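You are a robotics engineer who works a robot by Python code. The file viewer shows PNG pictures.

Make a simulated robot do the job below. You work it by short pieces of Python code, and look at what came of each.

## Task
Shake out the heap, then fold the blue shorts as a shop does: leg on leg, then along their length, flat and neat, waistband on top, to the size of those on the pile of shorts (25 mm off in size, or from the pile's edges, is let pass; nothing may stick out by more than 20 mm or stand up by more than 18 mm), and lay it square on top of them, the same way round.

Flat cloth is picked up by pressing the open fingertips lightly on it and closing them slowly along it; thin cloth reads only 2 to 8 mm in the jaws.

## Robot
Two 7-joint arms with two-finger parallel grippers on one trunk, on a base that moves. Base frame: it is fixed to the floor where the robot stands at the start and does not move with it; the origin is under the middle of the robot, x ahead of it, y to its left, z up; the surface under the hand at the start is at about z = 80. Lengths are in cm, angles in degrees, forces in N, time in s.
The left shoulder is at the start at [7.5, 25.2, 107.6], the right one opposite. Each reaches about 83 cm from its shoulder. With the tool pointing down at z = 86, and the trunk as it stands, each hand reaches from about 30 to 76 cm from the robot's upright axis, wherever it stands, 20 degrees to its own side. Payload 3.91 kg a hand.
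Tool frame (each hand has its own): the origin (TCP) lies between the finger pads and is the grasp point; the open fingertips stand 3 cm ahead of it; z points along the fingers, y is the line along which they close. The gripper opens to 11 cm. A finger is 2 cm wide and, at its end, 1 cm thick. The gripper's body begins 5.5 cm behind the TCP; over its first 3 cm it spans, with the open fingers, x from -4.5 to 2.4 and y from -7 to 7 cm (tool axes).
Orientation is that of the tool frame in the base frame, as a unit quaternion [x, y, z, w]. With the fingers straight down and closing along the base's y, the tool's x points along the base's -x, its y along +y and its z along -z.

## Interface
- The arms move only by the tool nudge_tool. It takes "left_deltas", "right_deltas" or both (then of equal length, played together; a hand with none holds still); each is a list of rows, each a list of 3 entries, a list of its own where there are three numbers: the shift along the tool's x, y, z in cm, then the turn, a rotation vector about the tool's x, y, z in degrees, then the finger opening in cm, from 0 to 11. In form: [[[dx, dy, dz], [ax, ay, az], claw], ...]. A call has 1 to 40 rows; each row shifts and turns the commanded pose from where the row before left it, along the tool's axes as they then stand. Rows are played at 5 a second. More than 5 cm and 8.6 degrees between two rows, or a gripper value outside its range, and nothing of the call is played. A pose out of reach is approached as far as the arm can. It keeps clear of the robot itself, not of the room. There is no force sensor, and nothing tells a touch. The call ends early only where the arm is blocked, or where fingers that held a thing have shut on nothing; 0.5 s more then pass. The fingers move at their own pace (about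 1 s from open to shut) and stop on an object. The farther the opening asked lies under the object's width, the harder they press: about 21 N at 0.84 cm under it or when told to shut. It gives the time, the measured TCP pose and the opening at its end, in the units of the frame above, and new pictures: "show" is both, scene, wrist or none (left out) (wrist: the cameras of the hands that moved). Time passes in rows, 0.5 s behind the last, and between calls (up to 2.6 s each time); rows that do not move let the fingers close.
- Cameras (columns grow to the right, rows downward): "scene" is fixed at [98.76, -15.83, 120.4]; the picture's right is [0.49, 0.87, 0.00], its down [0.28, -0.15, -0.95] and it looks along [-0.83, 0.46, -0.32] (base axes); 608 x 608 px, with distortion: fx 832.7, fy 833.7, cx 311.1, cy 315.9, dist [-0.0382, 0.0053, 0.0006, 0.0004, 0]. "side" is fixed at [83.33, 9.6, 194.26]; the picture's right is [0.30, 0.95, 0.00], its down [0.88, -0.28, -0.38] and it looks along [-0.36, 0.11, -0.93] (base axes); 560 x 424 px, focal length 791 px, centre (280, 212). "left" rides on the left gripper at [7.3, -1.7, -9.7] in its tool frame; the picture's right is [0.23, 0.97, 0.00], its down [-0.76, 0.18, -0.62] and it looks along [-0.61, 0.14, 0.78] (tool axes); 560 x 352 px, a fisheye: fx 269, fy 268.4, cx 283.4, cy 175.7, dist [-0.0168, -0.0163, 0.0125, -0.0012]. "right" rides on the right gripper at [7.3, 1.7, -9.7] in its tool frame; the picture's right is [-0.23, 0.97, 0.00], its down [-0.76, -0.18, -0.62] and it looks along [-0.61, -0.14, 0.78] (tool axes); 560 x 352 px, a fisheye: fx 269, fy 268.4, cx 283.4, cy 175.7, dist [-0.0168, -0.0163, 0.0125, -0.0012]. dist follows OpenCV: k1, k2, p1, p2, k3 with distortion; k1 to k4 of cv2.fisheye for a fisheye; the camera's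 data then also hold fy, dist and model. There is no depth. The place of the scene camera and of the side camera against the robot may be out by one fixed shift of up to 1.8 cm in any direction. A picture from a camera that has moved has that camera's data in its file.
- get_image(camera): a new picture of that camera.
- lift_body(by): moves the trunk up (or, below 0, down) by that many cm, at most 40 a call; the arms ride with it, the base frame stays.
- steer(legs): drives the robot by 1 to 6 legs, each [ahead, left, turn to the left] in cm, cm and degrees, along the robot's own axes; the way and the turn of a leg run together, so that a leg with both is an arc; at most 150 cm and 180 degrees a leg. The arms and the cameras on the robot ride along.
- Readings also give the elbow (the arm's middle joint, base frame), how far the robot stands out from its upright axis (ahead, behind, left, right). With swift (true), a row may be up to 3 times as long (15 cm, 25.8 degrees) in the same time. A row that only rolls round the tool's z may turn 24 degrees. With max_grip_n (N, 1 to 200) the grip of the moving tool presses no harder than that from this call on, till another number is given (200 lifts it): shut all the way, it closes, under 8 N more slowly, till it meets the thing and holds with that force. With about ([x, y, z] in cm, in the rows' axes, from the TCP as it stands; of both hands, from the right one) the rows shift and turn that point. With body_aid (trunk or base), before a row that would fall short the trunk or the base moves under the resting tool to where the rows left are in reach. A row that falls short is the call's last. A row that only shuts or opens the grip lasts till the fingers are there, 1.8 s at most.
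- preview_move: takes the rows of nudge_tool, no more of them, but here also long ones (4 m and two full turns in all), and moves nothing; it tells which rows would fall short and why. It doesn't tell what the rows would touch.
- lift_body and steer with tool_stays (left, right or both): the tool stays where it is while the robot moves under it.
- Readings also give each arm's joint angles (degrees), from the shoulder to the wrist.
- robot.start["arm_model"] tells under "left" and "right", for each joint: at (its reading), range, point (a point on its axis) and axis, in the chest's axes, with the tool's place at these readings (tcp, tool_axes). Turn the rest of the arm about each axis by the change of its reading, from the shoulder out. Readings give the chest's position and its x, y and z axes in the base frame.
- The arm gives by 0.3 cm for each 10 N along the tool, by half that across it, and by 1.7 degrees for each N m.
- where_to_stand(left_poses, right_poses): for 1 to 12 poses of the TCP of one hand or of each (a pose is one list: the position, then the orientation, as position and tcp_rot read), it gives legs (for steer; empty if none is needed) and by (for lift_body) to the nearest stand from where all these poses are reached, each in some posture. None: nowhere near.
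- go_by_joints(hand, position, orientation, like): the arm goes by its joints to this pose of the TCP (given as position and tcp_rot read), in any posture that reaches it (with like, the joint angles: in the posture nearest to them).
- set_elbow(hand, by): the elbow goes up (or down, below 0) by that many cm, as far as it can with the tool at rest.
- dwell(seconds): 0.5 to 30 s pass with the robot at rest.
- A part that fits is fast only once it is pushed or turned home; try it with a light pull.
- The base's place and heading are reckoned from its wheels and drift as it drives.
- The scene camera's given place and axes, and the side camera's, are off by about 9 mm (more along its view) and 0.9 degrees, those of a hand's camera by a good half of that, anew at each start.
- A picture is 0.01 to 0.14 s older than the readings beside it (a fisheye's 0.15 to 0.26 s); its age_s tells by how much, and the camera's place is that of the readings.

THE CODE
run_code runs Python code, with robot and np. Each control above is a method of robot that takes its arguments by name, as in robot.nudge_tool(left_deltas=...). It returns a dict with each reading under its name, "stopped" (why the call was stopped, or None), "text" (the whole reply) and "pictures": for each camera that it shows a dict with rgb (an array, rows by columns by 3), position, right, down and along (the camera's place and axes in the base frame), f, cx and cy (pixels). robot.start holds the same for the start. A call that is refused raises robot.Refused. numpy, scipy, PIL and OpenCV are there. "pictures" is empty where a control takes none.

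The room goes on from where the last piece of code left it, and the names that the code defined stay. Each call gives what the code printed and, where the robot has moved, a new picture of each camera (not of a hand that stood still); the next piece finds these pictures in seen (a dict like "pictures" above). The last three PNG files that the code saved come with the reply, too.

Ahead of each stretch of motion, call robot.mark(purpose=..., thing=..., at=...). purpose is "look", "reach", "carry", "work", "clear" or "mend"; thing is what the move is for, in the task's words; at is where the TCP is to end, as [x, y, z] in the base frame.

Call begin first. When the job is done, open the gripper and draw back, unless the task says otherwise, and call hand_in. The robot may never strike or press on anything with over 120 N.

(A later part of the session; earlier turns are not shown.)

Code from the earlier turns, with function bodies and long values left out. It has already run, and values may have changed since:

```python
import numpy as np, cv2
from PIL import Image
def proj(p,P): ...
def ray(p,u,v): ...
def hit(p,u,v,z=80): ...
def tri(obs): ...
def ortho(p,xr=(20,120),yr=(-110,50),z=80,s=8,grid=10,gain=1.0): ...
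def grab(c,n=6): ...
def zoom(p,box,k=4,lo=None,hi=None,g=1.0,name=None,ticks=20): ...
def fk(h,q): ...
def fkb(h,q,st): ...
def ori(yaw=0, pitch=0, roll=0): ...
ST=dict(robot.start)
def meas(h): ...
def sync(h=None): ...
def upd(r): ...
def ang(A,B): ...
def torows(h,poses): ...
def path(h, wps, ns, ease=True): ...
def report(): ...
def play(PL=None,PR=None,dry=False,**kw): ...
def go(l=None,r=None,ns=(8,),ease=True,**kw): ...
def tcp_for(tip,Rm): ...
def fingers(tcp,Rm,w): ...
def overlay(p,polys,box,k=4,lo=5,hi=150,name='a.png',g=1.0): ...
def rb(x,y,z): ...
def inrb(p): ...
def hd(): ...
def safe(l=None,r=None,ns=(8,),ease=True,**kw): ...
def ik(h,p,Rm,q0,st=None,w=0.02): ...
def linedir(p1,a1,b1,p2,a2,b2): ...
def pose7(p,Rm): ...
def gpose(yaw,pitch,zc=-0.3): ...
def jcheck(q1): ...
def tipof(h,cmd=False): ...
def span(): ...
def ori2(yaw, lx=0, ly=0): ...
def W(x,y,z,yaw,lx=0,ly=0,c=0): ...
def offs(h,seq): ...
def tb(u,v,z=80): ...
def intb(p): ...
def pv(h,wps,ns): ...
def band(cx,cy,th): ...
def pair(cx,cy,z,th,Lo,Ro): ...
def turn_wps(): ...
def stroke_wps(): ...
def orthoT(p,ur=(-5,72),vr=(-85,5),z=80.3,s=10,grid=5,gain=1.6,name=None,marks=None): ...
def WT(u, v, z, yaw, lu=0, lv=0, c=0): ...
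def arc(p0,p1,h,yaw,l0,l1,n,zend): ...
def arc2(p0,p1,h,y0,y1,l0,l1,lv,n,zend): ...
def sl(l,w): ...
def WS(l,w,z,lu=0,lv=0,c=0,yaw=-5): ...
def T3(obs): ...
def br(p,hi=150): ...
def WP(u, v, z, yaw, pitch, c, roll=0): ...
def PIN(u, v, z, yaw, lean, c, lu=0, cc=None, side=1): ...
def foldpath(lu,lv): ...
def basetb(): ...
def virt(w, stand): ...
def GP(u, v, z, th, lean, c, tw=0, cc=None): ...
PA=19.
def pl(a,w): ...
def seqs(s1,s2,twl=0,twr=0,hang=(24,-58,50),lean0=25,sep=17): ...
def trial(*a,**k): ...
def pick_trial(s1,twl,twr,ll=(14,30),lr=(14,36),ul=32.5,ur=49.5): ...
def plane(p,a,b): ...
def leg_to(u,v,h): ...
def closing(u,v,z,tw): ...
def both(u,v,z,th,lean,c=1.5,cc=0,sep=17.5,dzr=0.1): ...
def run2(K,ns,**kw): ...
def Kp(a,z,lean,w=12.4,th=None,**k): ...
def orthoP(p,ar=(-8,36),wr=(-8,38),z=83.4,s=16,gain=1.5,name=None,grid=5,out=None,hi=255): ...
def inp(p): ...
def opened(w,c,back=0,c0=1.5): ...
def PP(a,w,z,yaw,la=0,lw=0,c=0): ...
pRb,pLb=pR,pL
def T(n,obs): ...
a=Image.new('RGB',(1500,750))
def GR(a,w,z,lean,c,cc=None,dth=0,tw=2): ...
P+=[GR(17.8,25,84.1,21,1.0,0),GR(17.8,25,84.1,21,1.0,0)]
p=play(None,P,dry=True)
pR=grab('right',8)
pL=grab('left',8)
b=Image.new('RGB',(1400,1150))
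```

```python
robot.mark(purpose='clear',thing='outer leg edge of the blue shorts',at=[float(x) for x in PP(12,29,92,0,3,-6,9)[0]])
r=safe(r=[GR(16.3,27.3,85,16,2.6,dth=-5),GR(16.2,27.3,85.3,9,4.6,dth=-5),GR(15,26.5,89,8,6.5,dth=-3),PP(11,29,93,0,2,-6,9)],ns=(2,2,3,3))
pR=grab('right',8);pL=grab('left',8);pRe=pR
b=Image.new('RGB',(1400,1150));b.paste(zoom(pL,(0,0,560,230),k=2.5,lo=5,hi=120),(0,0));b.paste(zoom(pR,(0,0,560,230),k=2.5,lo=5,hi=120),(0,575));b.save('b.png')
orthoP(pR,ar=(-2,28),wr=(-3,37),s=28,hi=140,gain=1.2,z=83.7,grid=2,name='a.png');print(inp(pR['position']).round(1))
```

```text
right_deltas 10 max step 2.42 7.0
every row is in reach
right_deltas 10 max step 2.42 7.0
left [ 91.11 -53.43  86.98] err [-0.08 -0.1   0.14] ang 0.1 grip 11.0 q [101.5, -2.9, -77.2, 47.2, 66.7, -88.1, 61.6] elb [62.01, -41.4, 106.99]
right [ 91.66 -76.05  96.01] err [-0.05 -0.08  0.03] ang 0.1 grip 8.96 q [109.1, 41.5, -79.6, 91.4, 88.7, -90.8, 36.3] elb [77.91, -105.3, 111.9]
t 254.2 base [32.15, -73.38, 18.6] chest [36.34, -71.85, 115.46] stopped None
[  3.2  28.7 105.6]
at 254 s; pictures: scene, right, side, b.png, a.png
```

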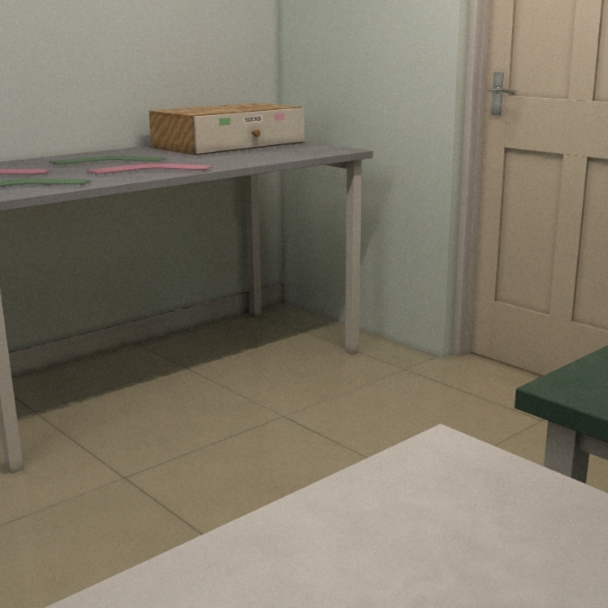

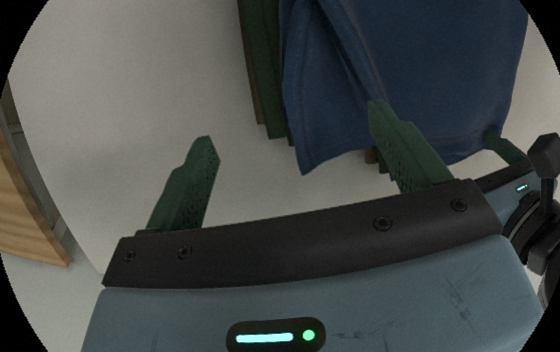

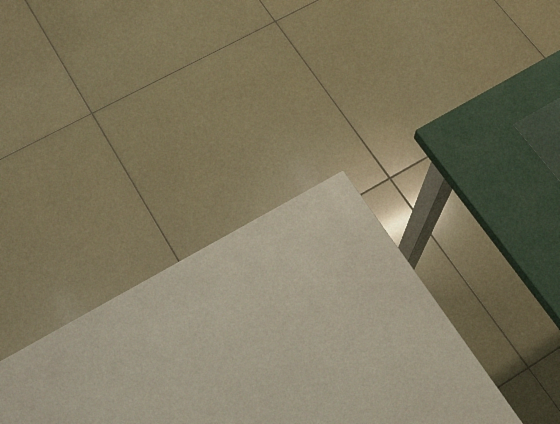

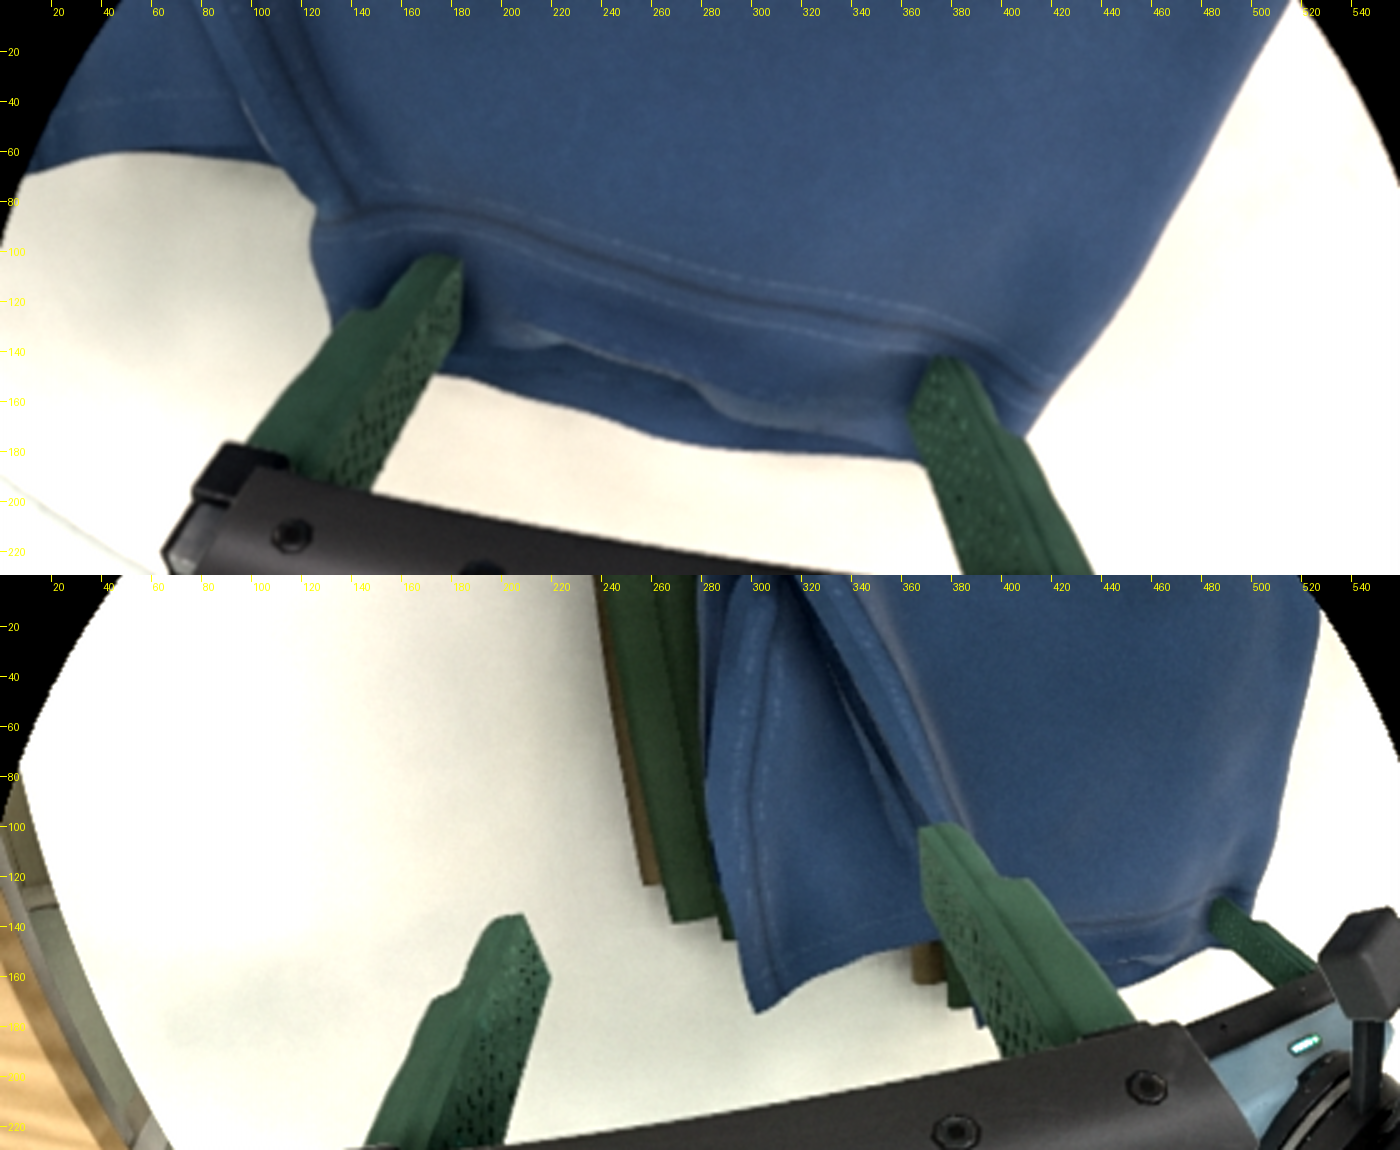

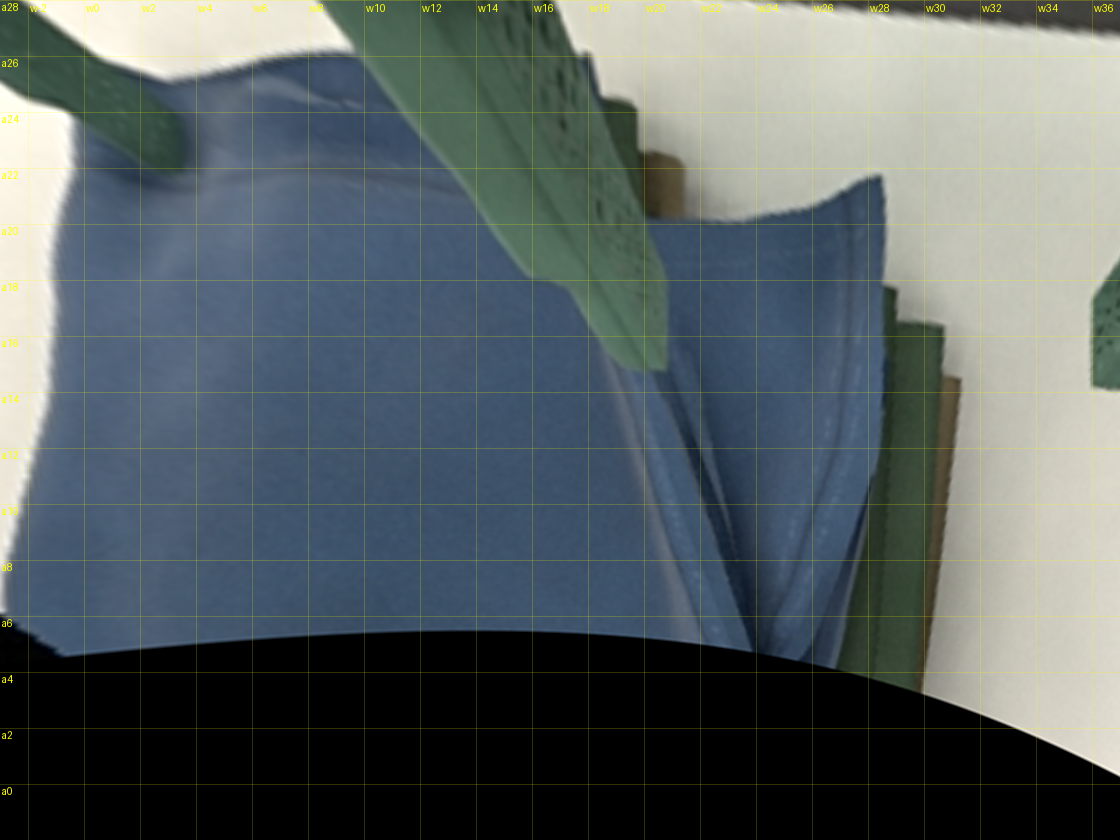

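```python
wr=PP(16.5,35,85.5,80,0,-24,10)
robot.mark(purpose='mend',thing='curled outer leg edge of the blue shorts',at=[float(x) for x in wr[0]])
r=safe(r=[PP(14,34,91,40,1,-14,10),wr],ns=(5,6))
pR=grab('right',12);pRg=pR
zoom(pR,(60,20,460,210),k=3.6,lo=5,hi=110,name='b.png')
orthoP(pR,ar=(-3,29),wr=(0,37),s=28,hi=140,gain=1.2,z=83.7,grid=2,name='a.png');print(inp(pR['position']).round(1))
```

```text
right_deltas 11 max step 1.61 8.12
every row is in reach
right_deltas 11 max step 1.61 8.12
left [ 91.12 -53.43  86.98] err [-0.07 -0.1   0.14] ang 0.1 grip 11.0 q [101.4, -3.0, -77.2, 47.0, 66.7, -88.0, 61.5] elb [61.9, -41.4, 107.11]
right [100.05 -78.93  88.25] err [-0.06 -0.05  0.01] ang 0.3 grip 10.06 q [98.8, 34.9, -71.8, 55.4, 98.1, -86.4, -75.5] elb [77.98, -101.89, 107.09]
t 256.8 base [32.15, -73.38, 18.6] chest [36.33, -71.85, 115.53] stopped None
[13.5 46.5 94.2]
at 257 s; pictures: scene, right, side, b.png, a.png
```

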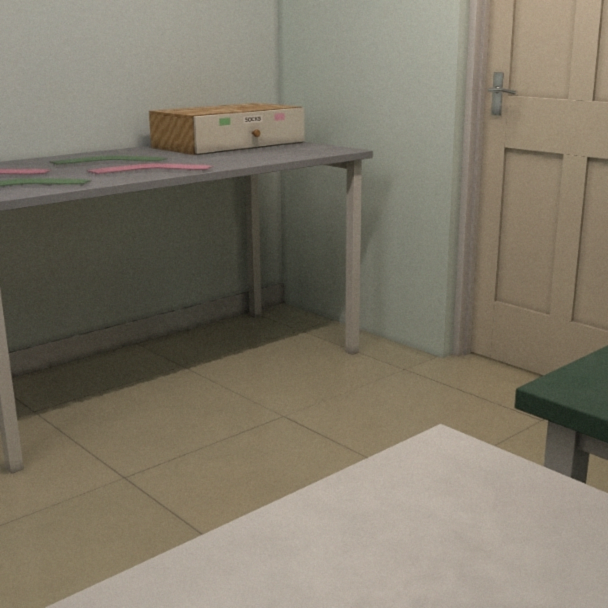

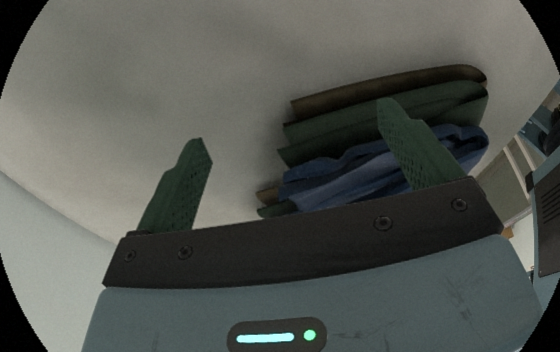

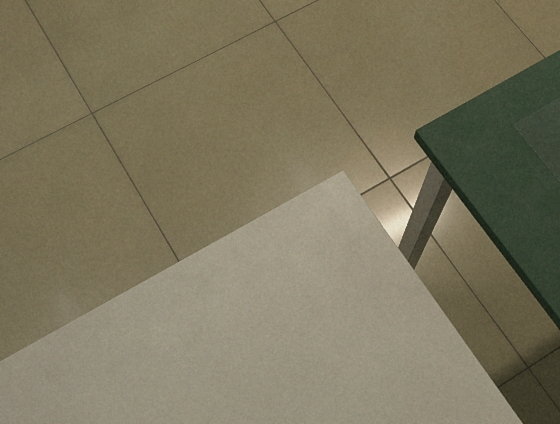

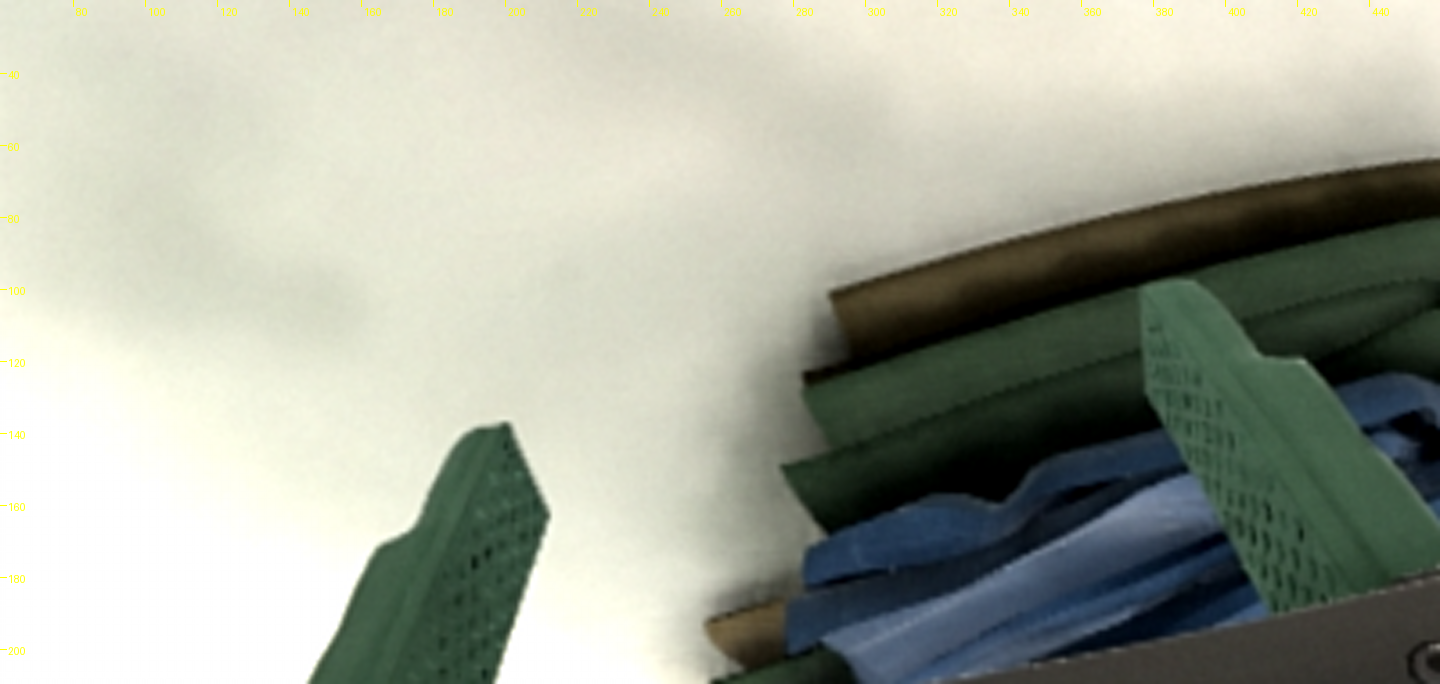

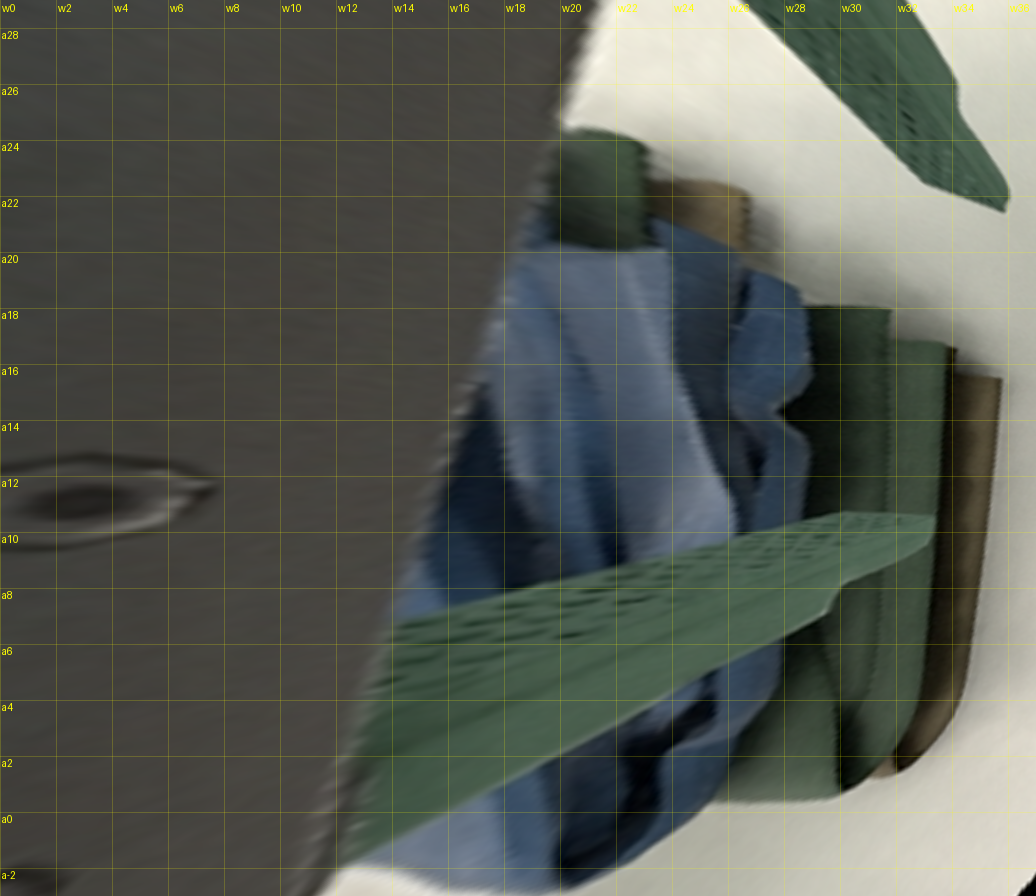

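```python
pR=grab('right',20);pRg=pR
zoom(pR,(265,120,395,215),k=10,lo=5,hi=95,name='b.png',ticks=10).rotate(180).save('b.png')
zoom(pR,(400,100,500,190),k=10,lo=5,hi=95,ticks=10).rotate(180).save('a.png')
```

```text
at 257 s; pictures: b.png, a.png
```

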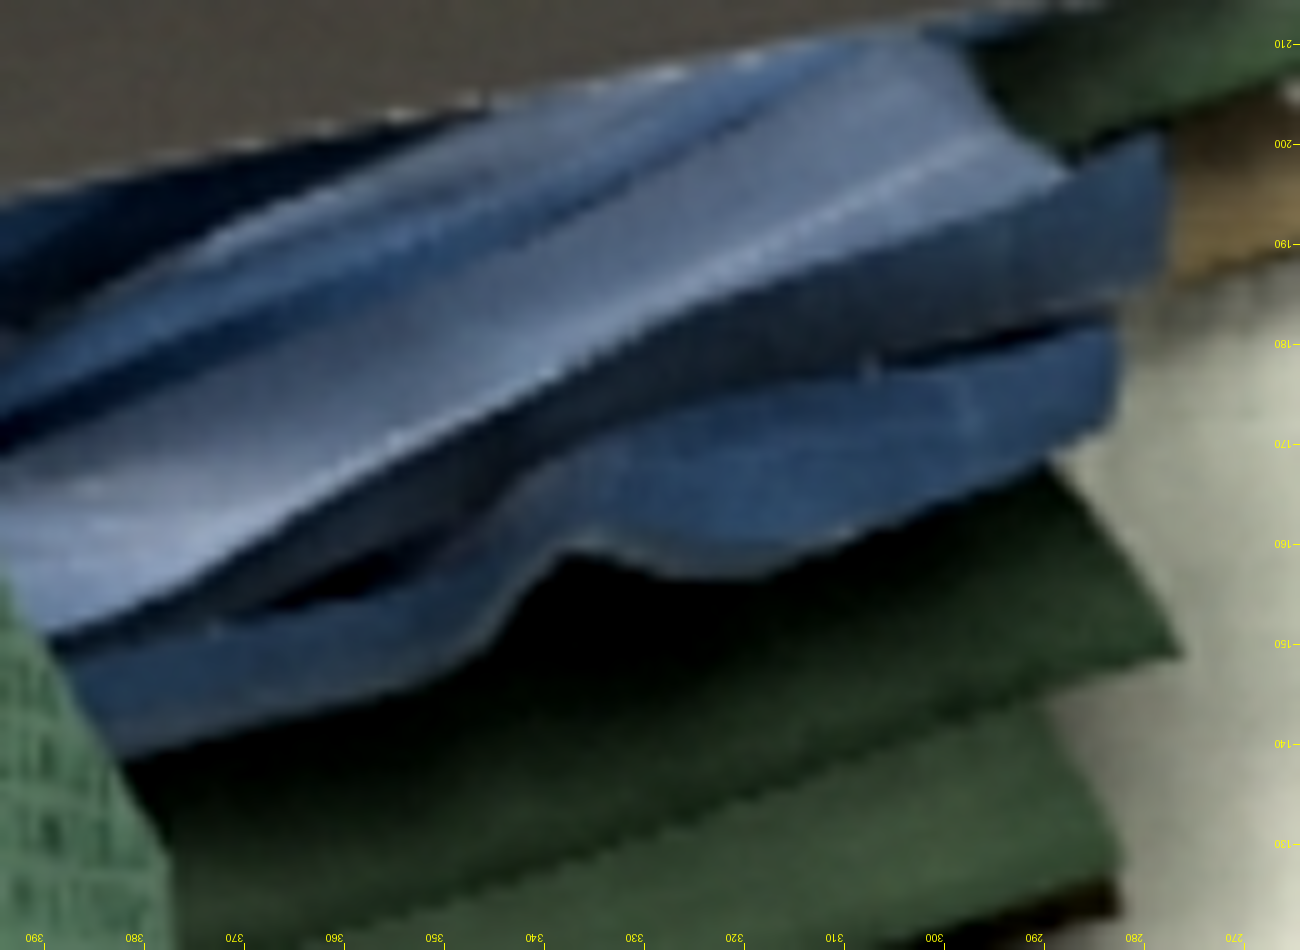

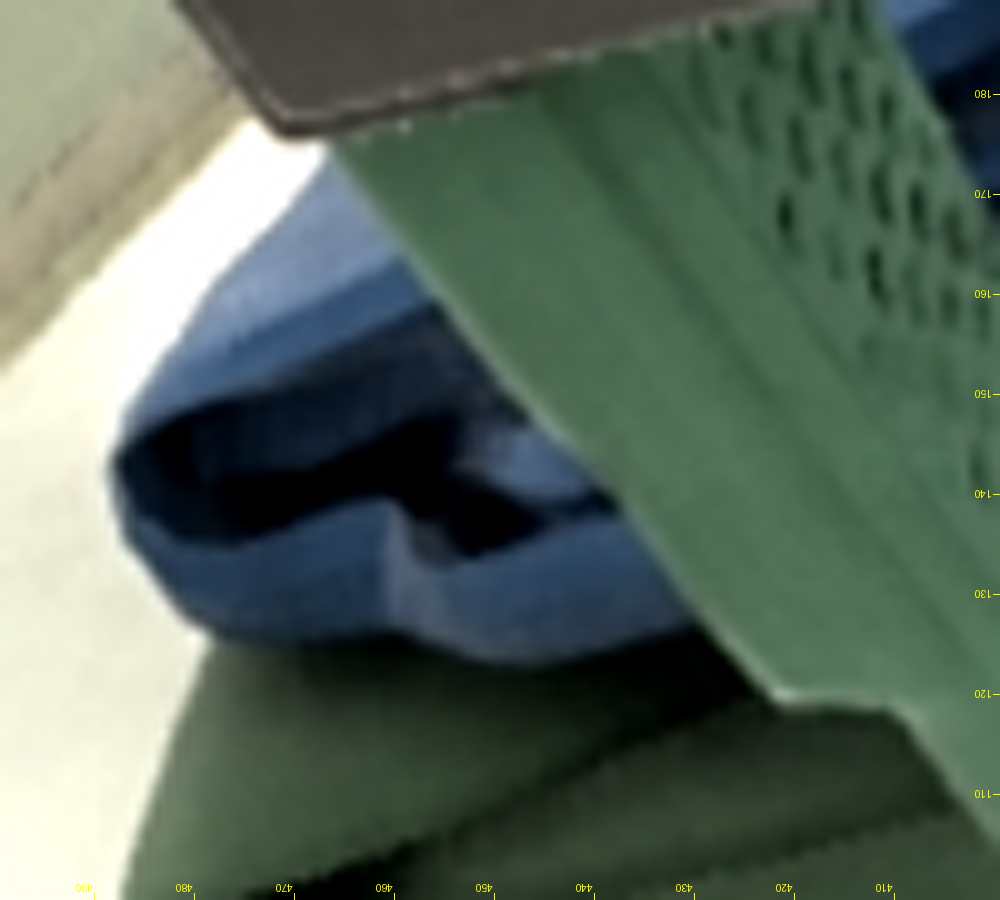

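```python
def GA(a,w,z,lean,c,cc=None,dth=0):
    t=np.radians(lean);return GR(a,w-c*np.cos(t),z+c*np.sin(t),lean,c,cc,dth)
robot.mark(purpose='mend',thing='outer leg edge of the blue shorts',at=[float(x) for x in GA(16.8,29.3,84.4,35,.7)[0]])
r=safe(r=[PP(17,33.5,88,40,1,-28,6.5),GA(17.5,30.5,85,35,3.8),GA(17.5,27.6,84.7,35,3.8)],ns=(5,5,4))
pR=grab('right',10)
zoom(pR,(140,0,460,210),k=4,lo=5,hi=110,name='b.png');print(inp(pR['position']).round(1))
```

```text
right_deltas 14 max step 1.14 8.2
every row is in reach
right_deltas 14 max step 1.14 8.2
left [ 91.11 -53.42  87.01] err [-0.08 -0.09  0.17] ang 0.2 grip 11.0 q [101.4, -3.0, -77.2, 47.0, 66.7, -88.0, 61.5] elb [61.9, -41.4, 107.11]
right [ 96.39 -71.34  88.23] err [-0.02 -0.11 -0.02] ang 0.3 grip 3.83 q [96.6, 32.6, -72.7, 61.1, 107.0, -78.5, 9.7] elb [77.91, -100.69, 105.81]
t 260.1 base [32.15, -73.38, 18.6] chest [36.33, -71.86, 115.54] stopped None
[ 9.7 31.9 96.9]
at 260 s; pictures: scene, right, side, b.png
```

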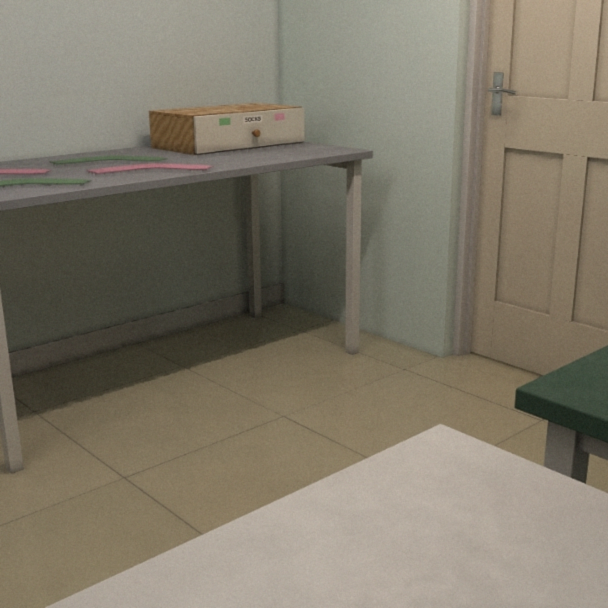

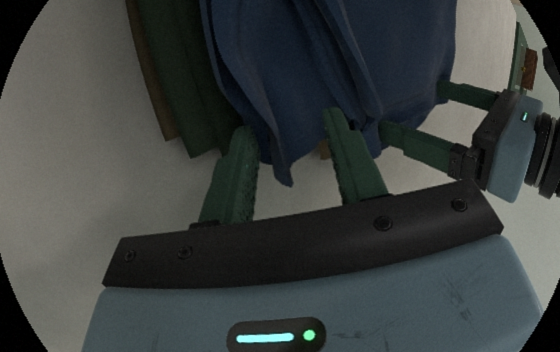

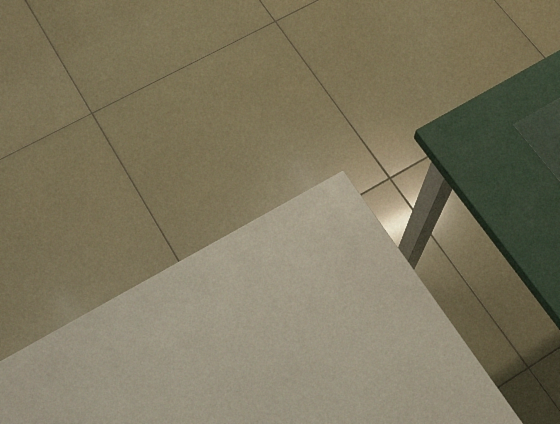

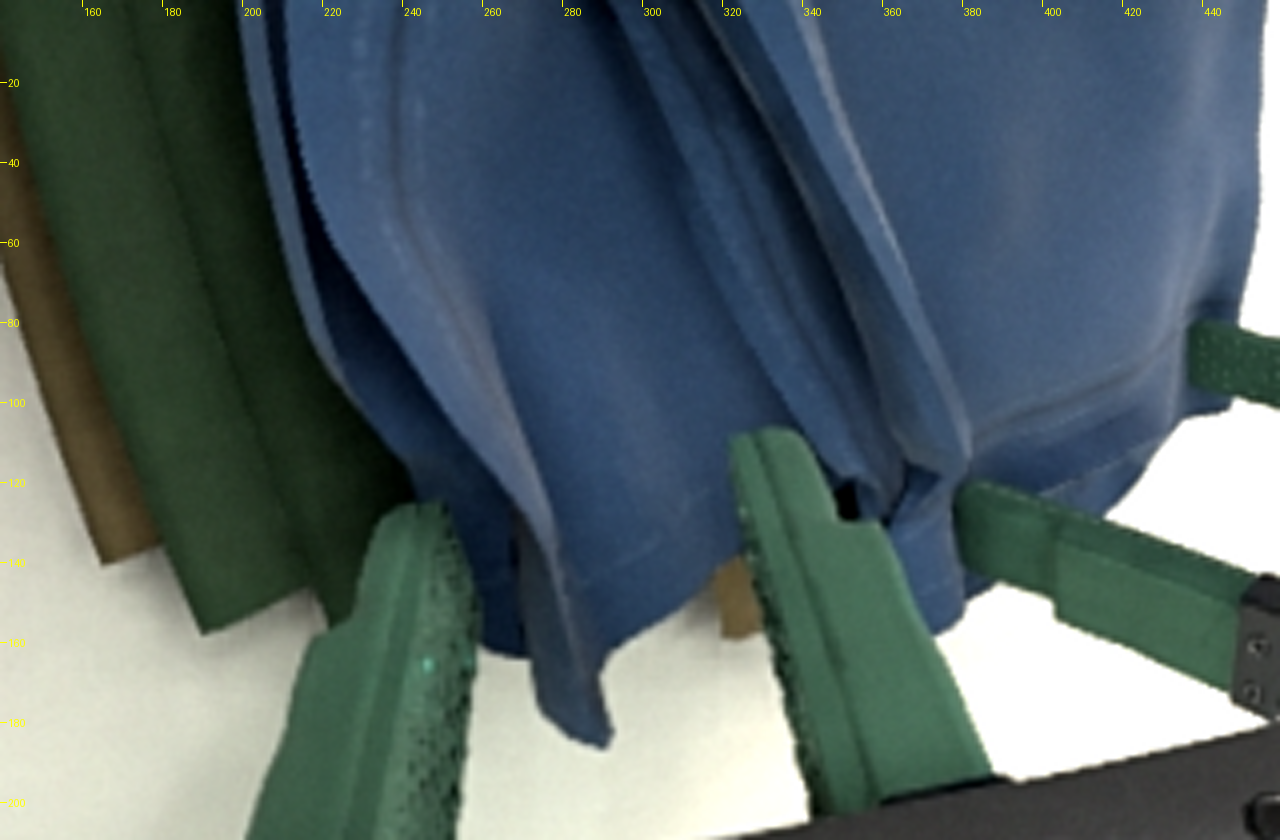

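```python
P=[GA(17.5,27.5,84.6,28,3.4),GA(17.5,27.4,84.5,23,2.7),GA(17.5,27.4,84.5,23,2.0),GA(17.5,27.4,84.5,25,1.3),GA(17.5,27.4,84.5,28,0.7,0),GA(17.5,27.4,84.5,28,0.7,0)]
p=play(None,P,dry=True)
if 'every row is in reach' in p['text']:
    r=play(None,P)
    if ST['right_gripper_width']>0.2:
        r=safe(r=[GA(17.2,28.3,84.7,34,.7,0,-1),GA(16.6,29.9,84.4,42,.7,0,-3)],ns=(2,4))
    pR=grab('right',10)
    zoom(pR,(140,0,460,210),k=4,lo=5,hi=110,name='b.png');print(inp(pR['position']).round(1))
    orthoP(pR,ar=(3,28),wr=(12,37),s=30,hi=140,gain=1.2,z=84.3,grid=1,name='a.png')
```

```text
right_deltas 6 max step 0.46 7.0
every row is in reach
right_deltas 6 max step 0.46 7.0
left [ 91.11 -53.42  87.  ] err [-0.08 -0.09  0.16] ang 0.1 grip 11.0 q [101.2, -3.1, -77.3, 46.8, 66.7, -87.8, 61.4] elb [61.91, -41.5, 107.09]
right [ 96.77 -71.94  87.38] err [-0.03 -0.09  0.07] ang 0.3 grip 0.4 q [98.7, 32.5, -77.0, 62.6, 102.3, -77.6, 12.5] elb [78.1, -100.49, 106.69]
t 261.9 base [32.15, -73.38, 18.6] chest [36.3, -71.89, 115.63] stopped None
right_deltas 6 max step 0.68 3.04
every row is in reach
right_deltas 6 max step 0.68 3.04
left [ 91.1  -53.41  87.  ] err [-0.09 -0.08  0.16] ang 0.2 grip 11.0 q [101.2, -3.1, -77.3, 46.8, 66.7, -87.8, 61.4] elb [61.91, -41.5, 107.09]
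right [ 97.54 -74.97  86.93] err [-0.05  0.08  0.07] ang 0.5 grip 0.43 q [92.6, 35.5, -69.2, 56.4, 113.0, -78.8, 2.6] elb [77.0, -102.7, 104.5]
t 263.5 base [32.15, -73.38, 18.6] chest [36.29, -71.86, 115.63] stopped None
[ 8.5 36.2 95. ]
at 264 s; pictures: scene, right, side, b.png, a.png
```

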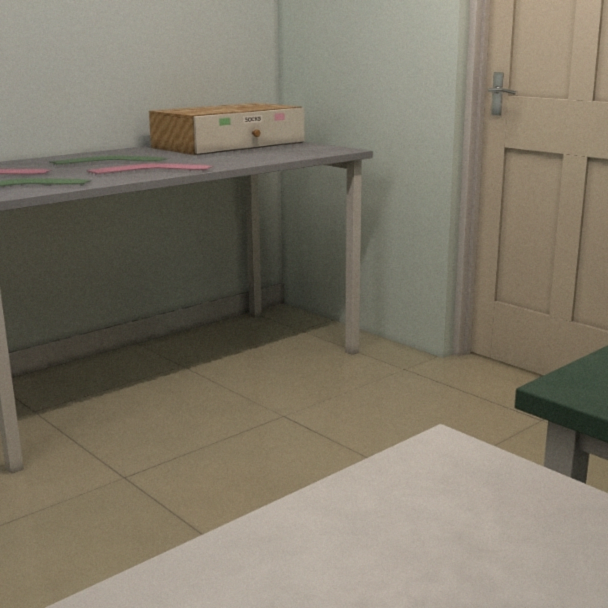

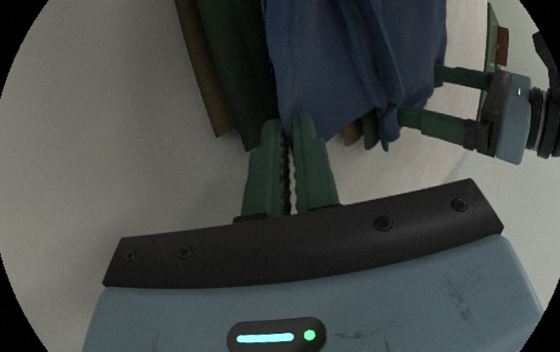

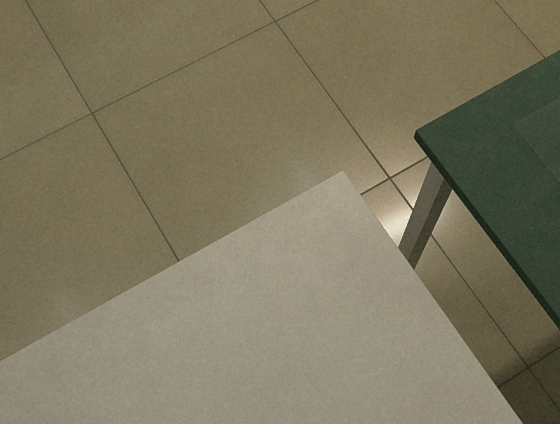

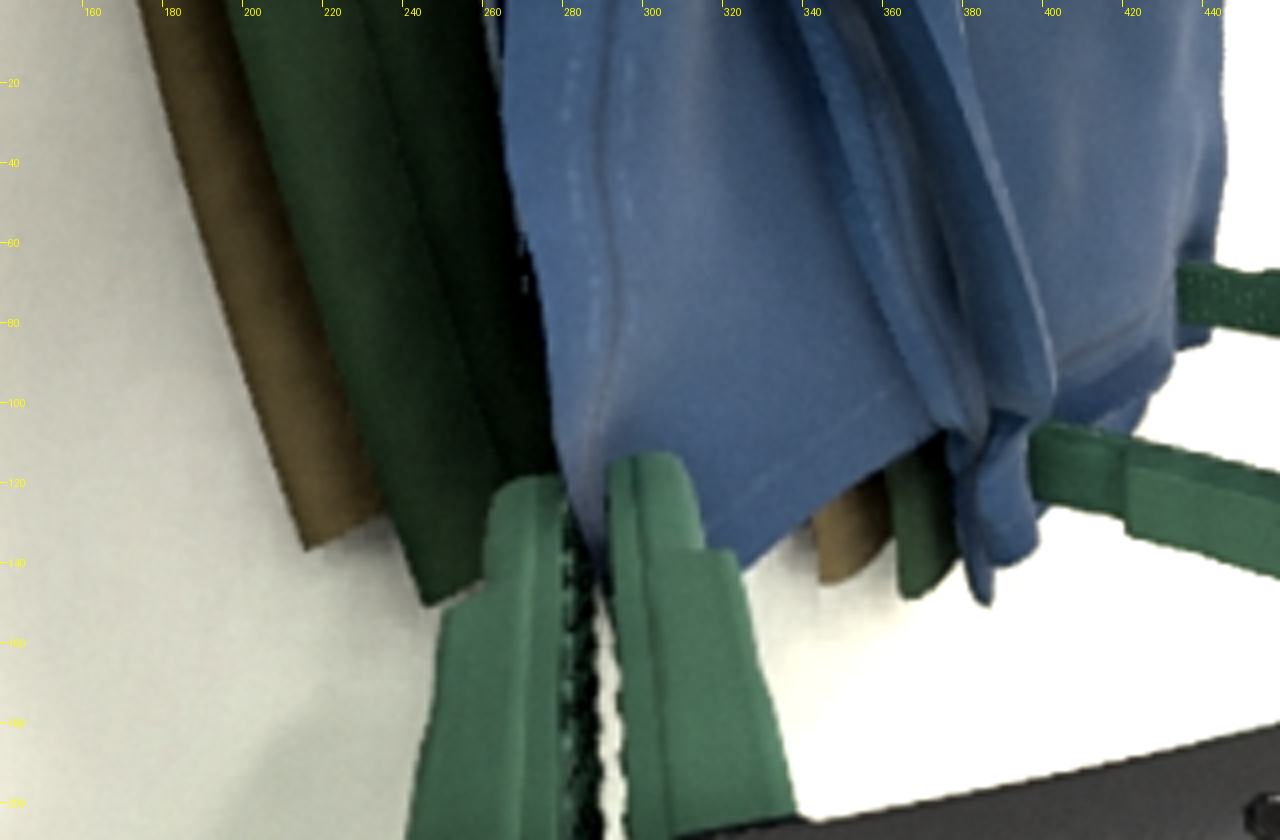

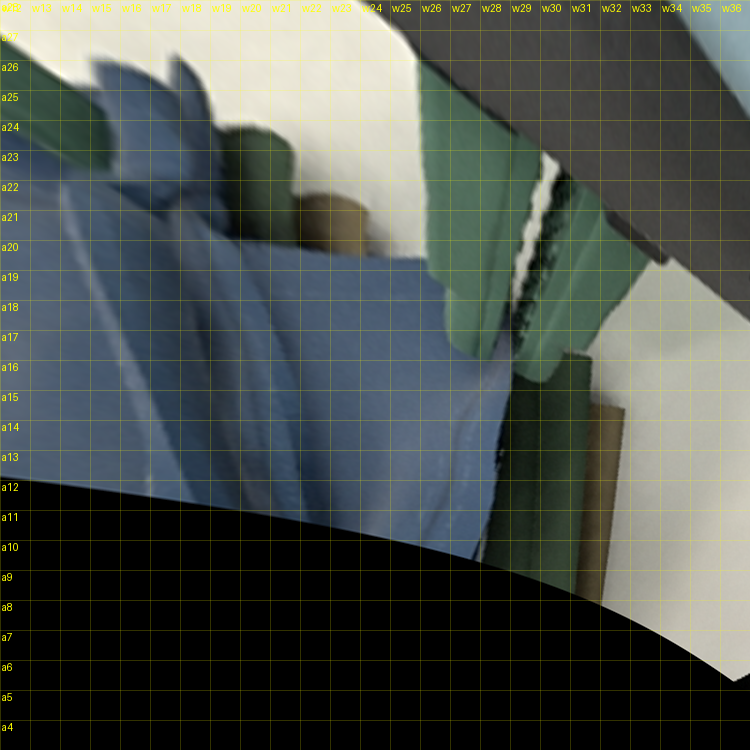

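```python
robot.mark(purpose='clear',thing='outer leg edge of the blue shorts',at=[float(x) for x in PP(12,29,92,0,2,-6,9)[0]])
r=safe(r=[GA(16.5,30.1,84.3,42,.7,0,-3),GA(16.5,30.1,84.3,42,2.6,None,-3),GA(16.3,32.6,85.2,38,3.5,None,-3),PP(12,30,92,0,2,-6,9)],ns=(1,2,3,5))
pR=grab('right',10);pRe2=pR
zoom(pR,(180,0,560,210),k=3.5,lo=5,hi=110,name='b.png')
orthoP(pR,ar=(-2,28),wr=(-3,37),s=28,hi=140,gain=1.2,z=83.7,grid=2,name='a.png');print(inp(pR['position']).round(1))
```

```text
right_deltas 11 max step 2.16 6.43
every row is in reach
right_deltas 11 max step 2.16 6.43
left [ 91.1  -53.41  86.99] err [-0.09 -0.08  0.15] ang 0.2 grip 11.0 q [101.2, -3.1, -77.2, 46.8, 66.7, -87.9, 61.4] elb [61.91, -41.5, 107.09]
right [ 93.04 -76.43  94.99] err [-0.04 -0.14  0.01] ang 0.4 grip 9.03 q [109.8, 41.3, -82.6, 88.2, 89.2, -88.0, 33.5] elb [77.9, -105.2, 112.29]
t 266.2 base [32.15, -73.38, 18.6] chest [36.31, -71.89, 115.6] stopped None
[  4.2  29.7 104.5]
at 266 s; pictures: scene, right, side, b.png, a.png
```

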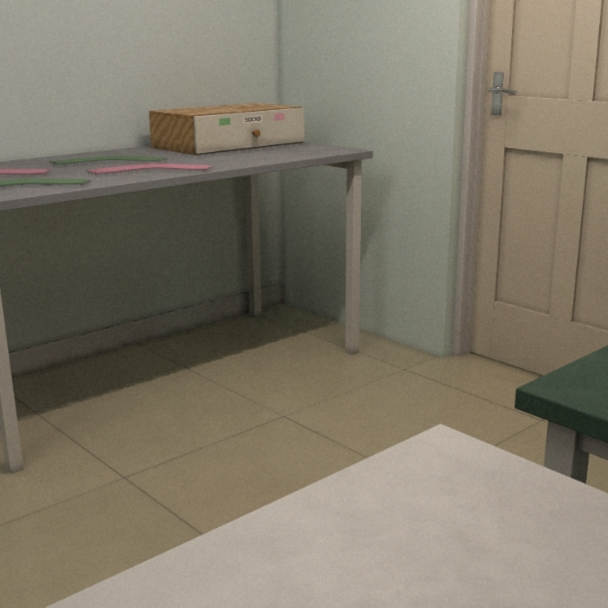

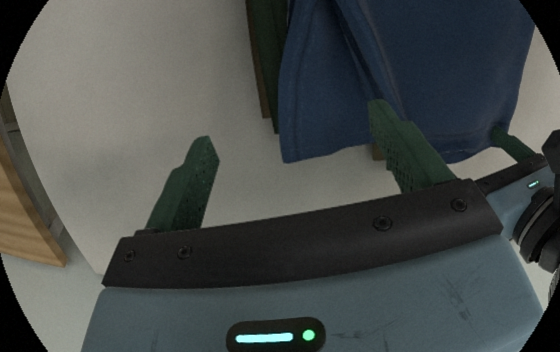

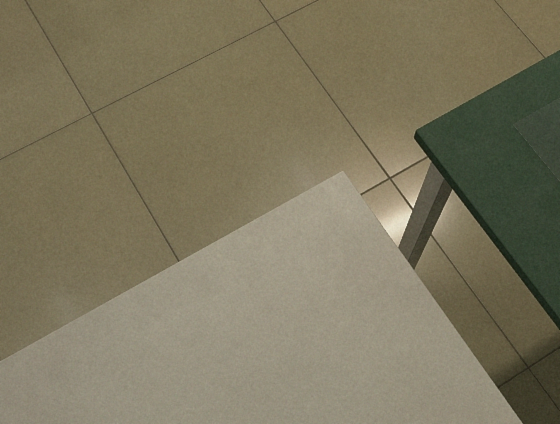

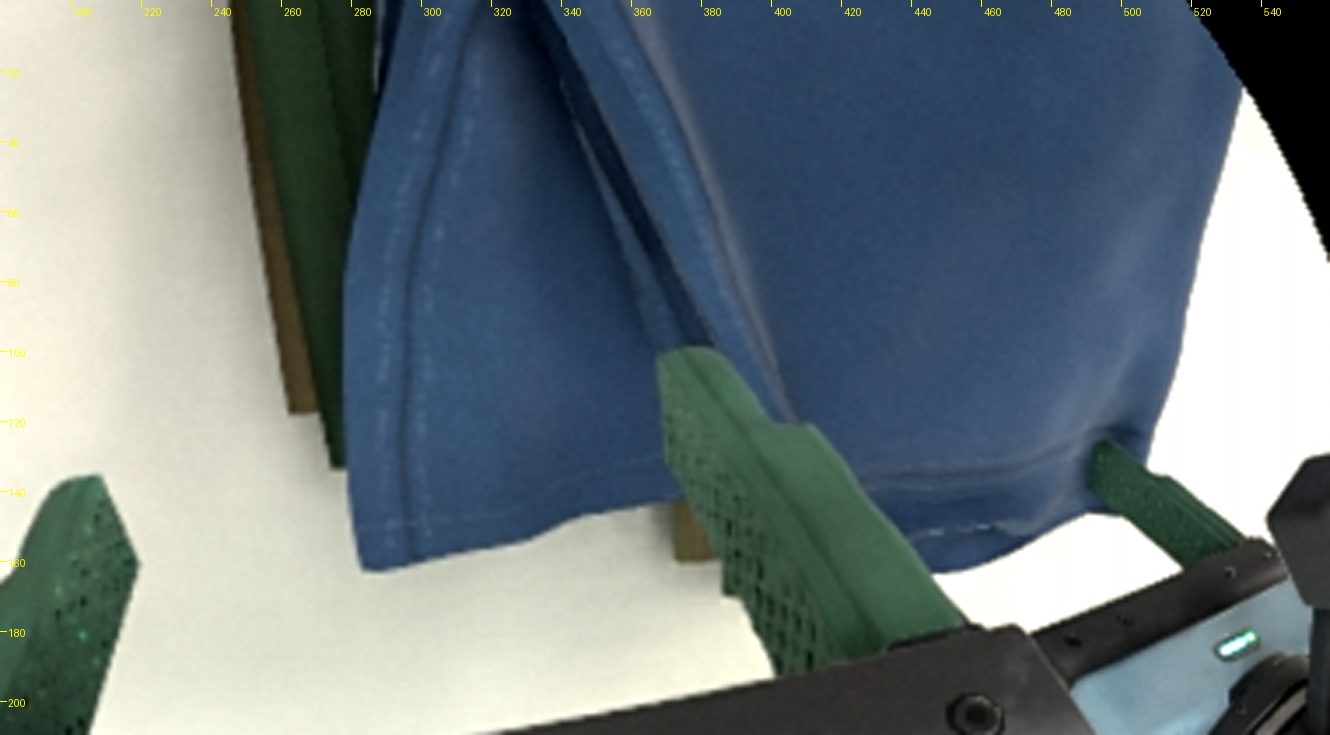

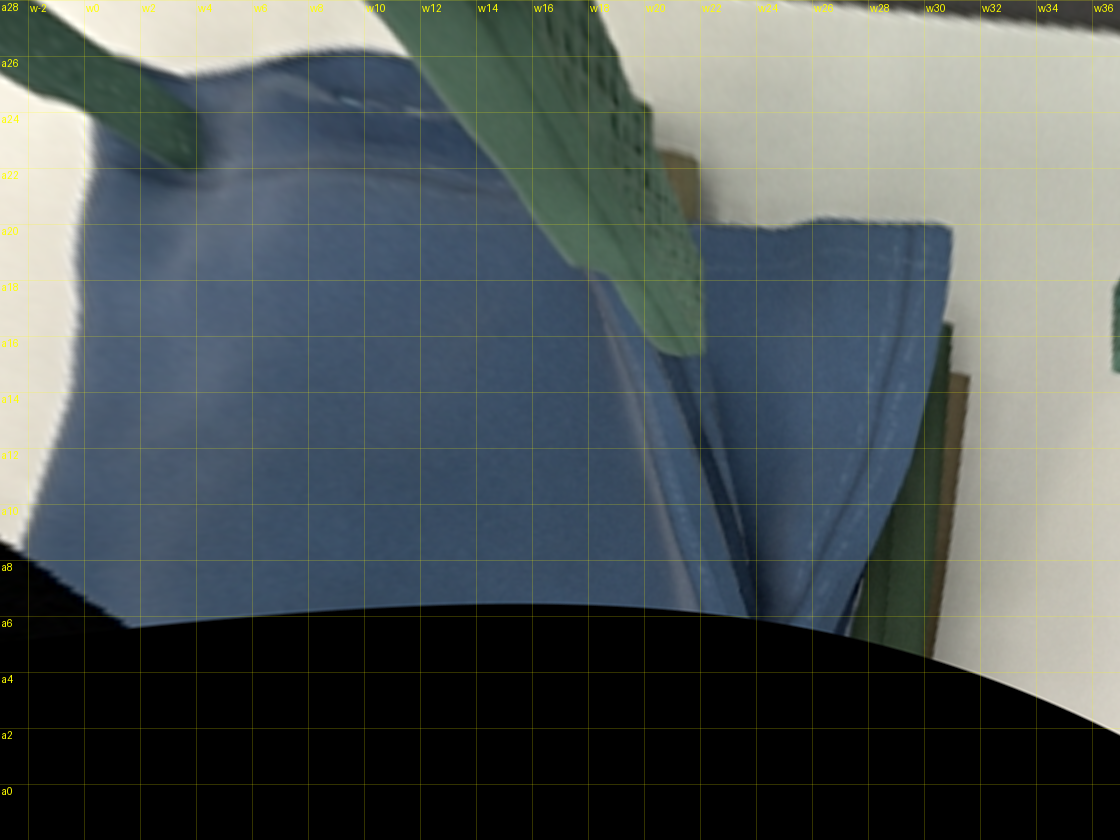

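```python
report()
for a_,yw in ((23,165),(22,165),(21,160)):
    w=[PP(17,33,90,yw/2,1,-6,9),PP(a_,33,86,yw,0,-6,8),PP(17.5,27.5,84.2,yw,0,-10,6),PP(17.5,29,84.6,yw,0,-28,1)]
    print(a_,yw);go(r=w,ns=(10,10,3,3),dry=True)
```

```text
left [ 91.1  -53.41  86.99] err [-0.09 -0.08  0.15] ang 0.2 grip 11.0 q [101.2, -3.1, -77.2, 46.8, 66.7, -87.9, 61.4] elb [61.91, -41.5, 107.09]
right [ 93.04 -76.43  94.99] err [-0.04 -0.14  0.01] ang 0.4 grip 9.03 q [109.8, 41.3, -82.6, 88.2, 89.2, -88.0, 33.5] elb [77.9, -105.2, 112.29]
t 266.2 base [32.15, -73.38, 18.6] chest [36.31, -71.89, 115.6] stopped None
23 165
right_deltas 26 max step 3.74 8.25
every row is in reach
22 165
right_deltas 26 max step 3.41 8.25
every row is in reach
21 160
right_deltas 26 max step 3.12 8.0
every row is in reach
at 266 s; pictures: scene, side
```

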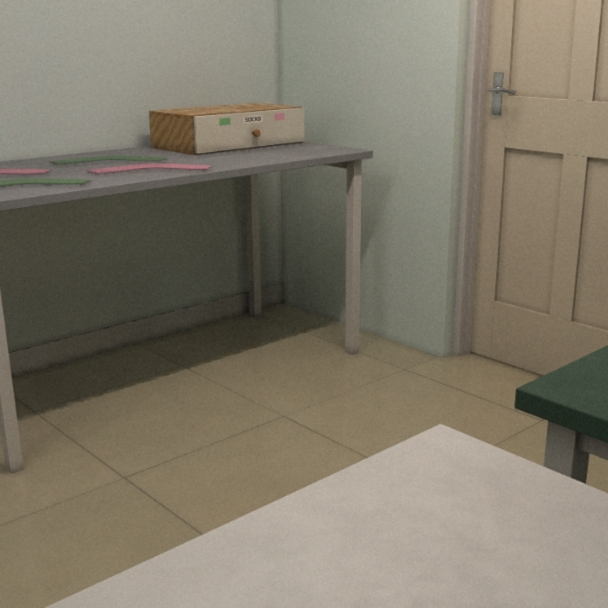

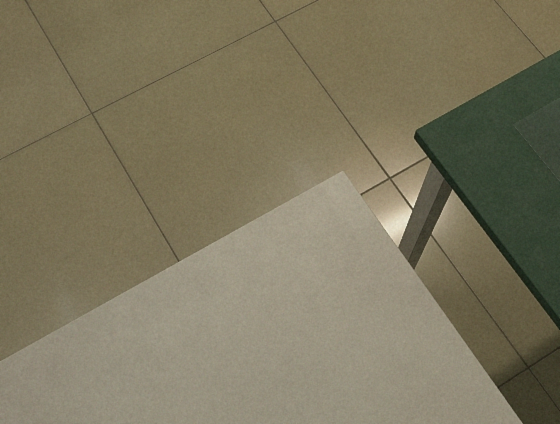

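```python
wv=PP(23,29.5,85.6,168,0,-3,10)
robot.mark(purpose='mend',thing='outer leg edges of the blue shorts (leg on leg)',at=[float(x) for x in wv[0]])
r=safe(r=[PP(18,31,90.5,84,1,-5,9.5),wv],ns=(10,10))
pR=grab('right',16);pRk=pR
zoom(pR,(100,60,460,220),k=4,lo=5,hi=110).rotate(180).save('b.png')
orthoP(pR,ar=(8,30),wr=(8,38),s=36,hi=130,gain=1.2,z=83.4,grid=1).rotate(0).save('a.png');print(inp(pR['position']).round(1))
```

```text
right_deltas 20 max step 0.91 8.4
every row is in reach
right_deltas 20 max step 0.91 8.4
left [ 91.1  -53.41  86.98] err [-0.09 -0.08  0.14] ang 0.2 grip 11.0 q [101.3, -3.0, -77.2, 46.9, 66.7, -88.0, 61.5] elb [61.91, -41.5, 107.09]
right [102.15 -69.91  88.63] err [-0.03 -0.03  0.03] ang 0.5 grip 9.93 q [107.4, 15.5, -84.7, 41.6, 85.7, -85.2, -155.5] elb [78.9, -90.29, 110.09]
t 270.6 base [32.15, -73.38, 18.6] chest [36.34, -71.87, 115.56] stopped None
[29.8 33.4 98.1]
at 271 s; pictures: scene, right, side, b.png, a.png
```

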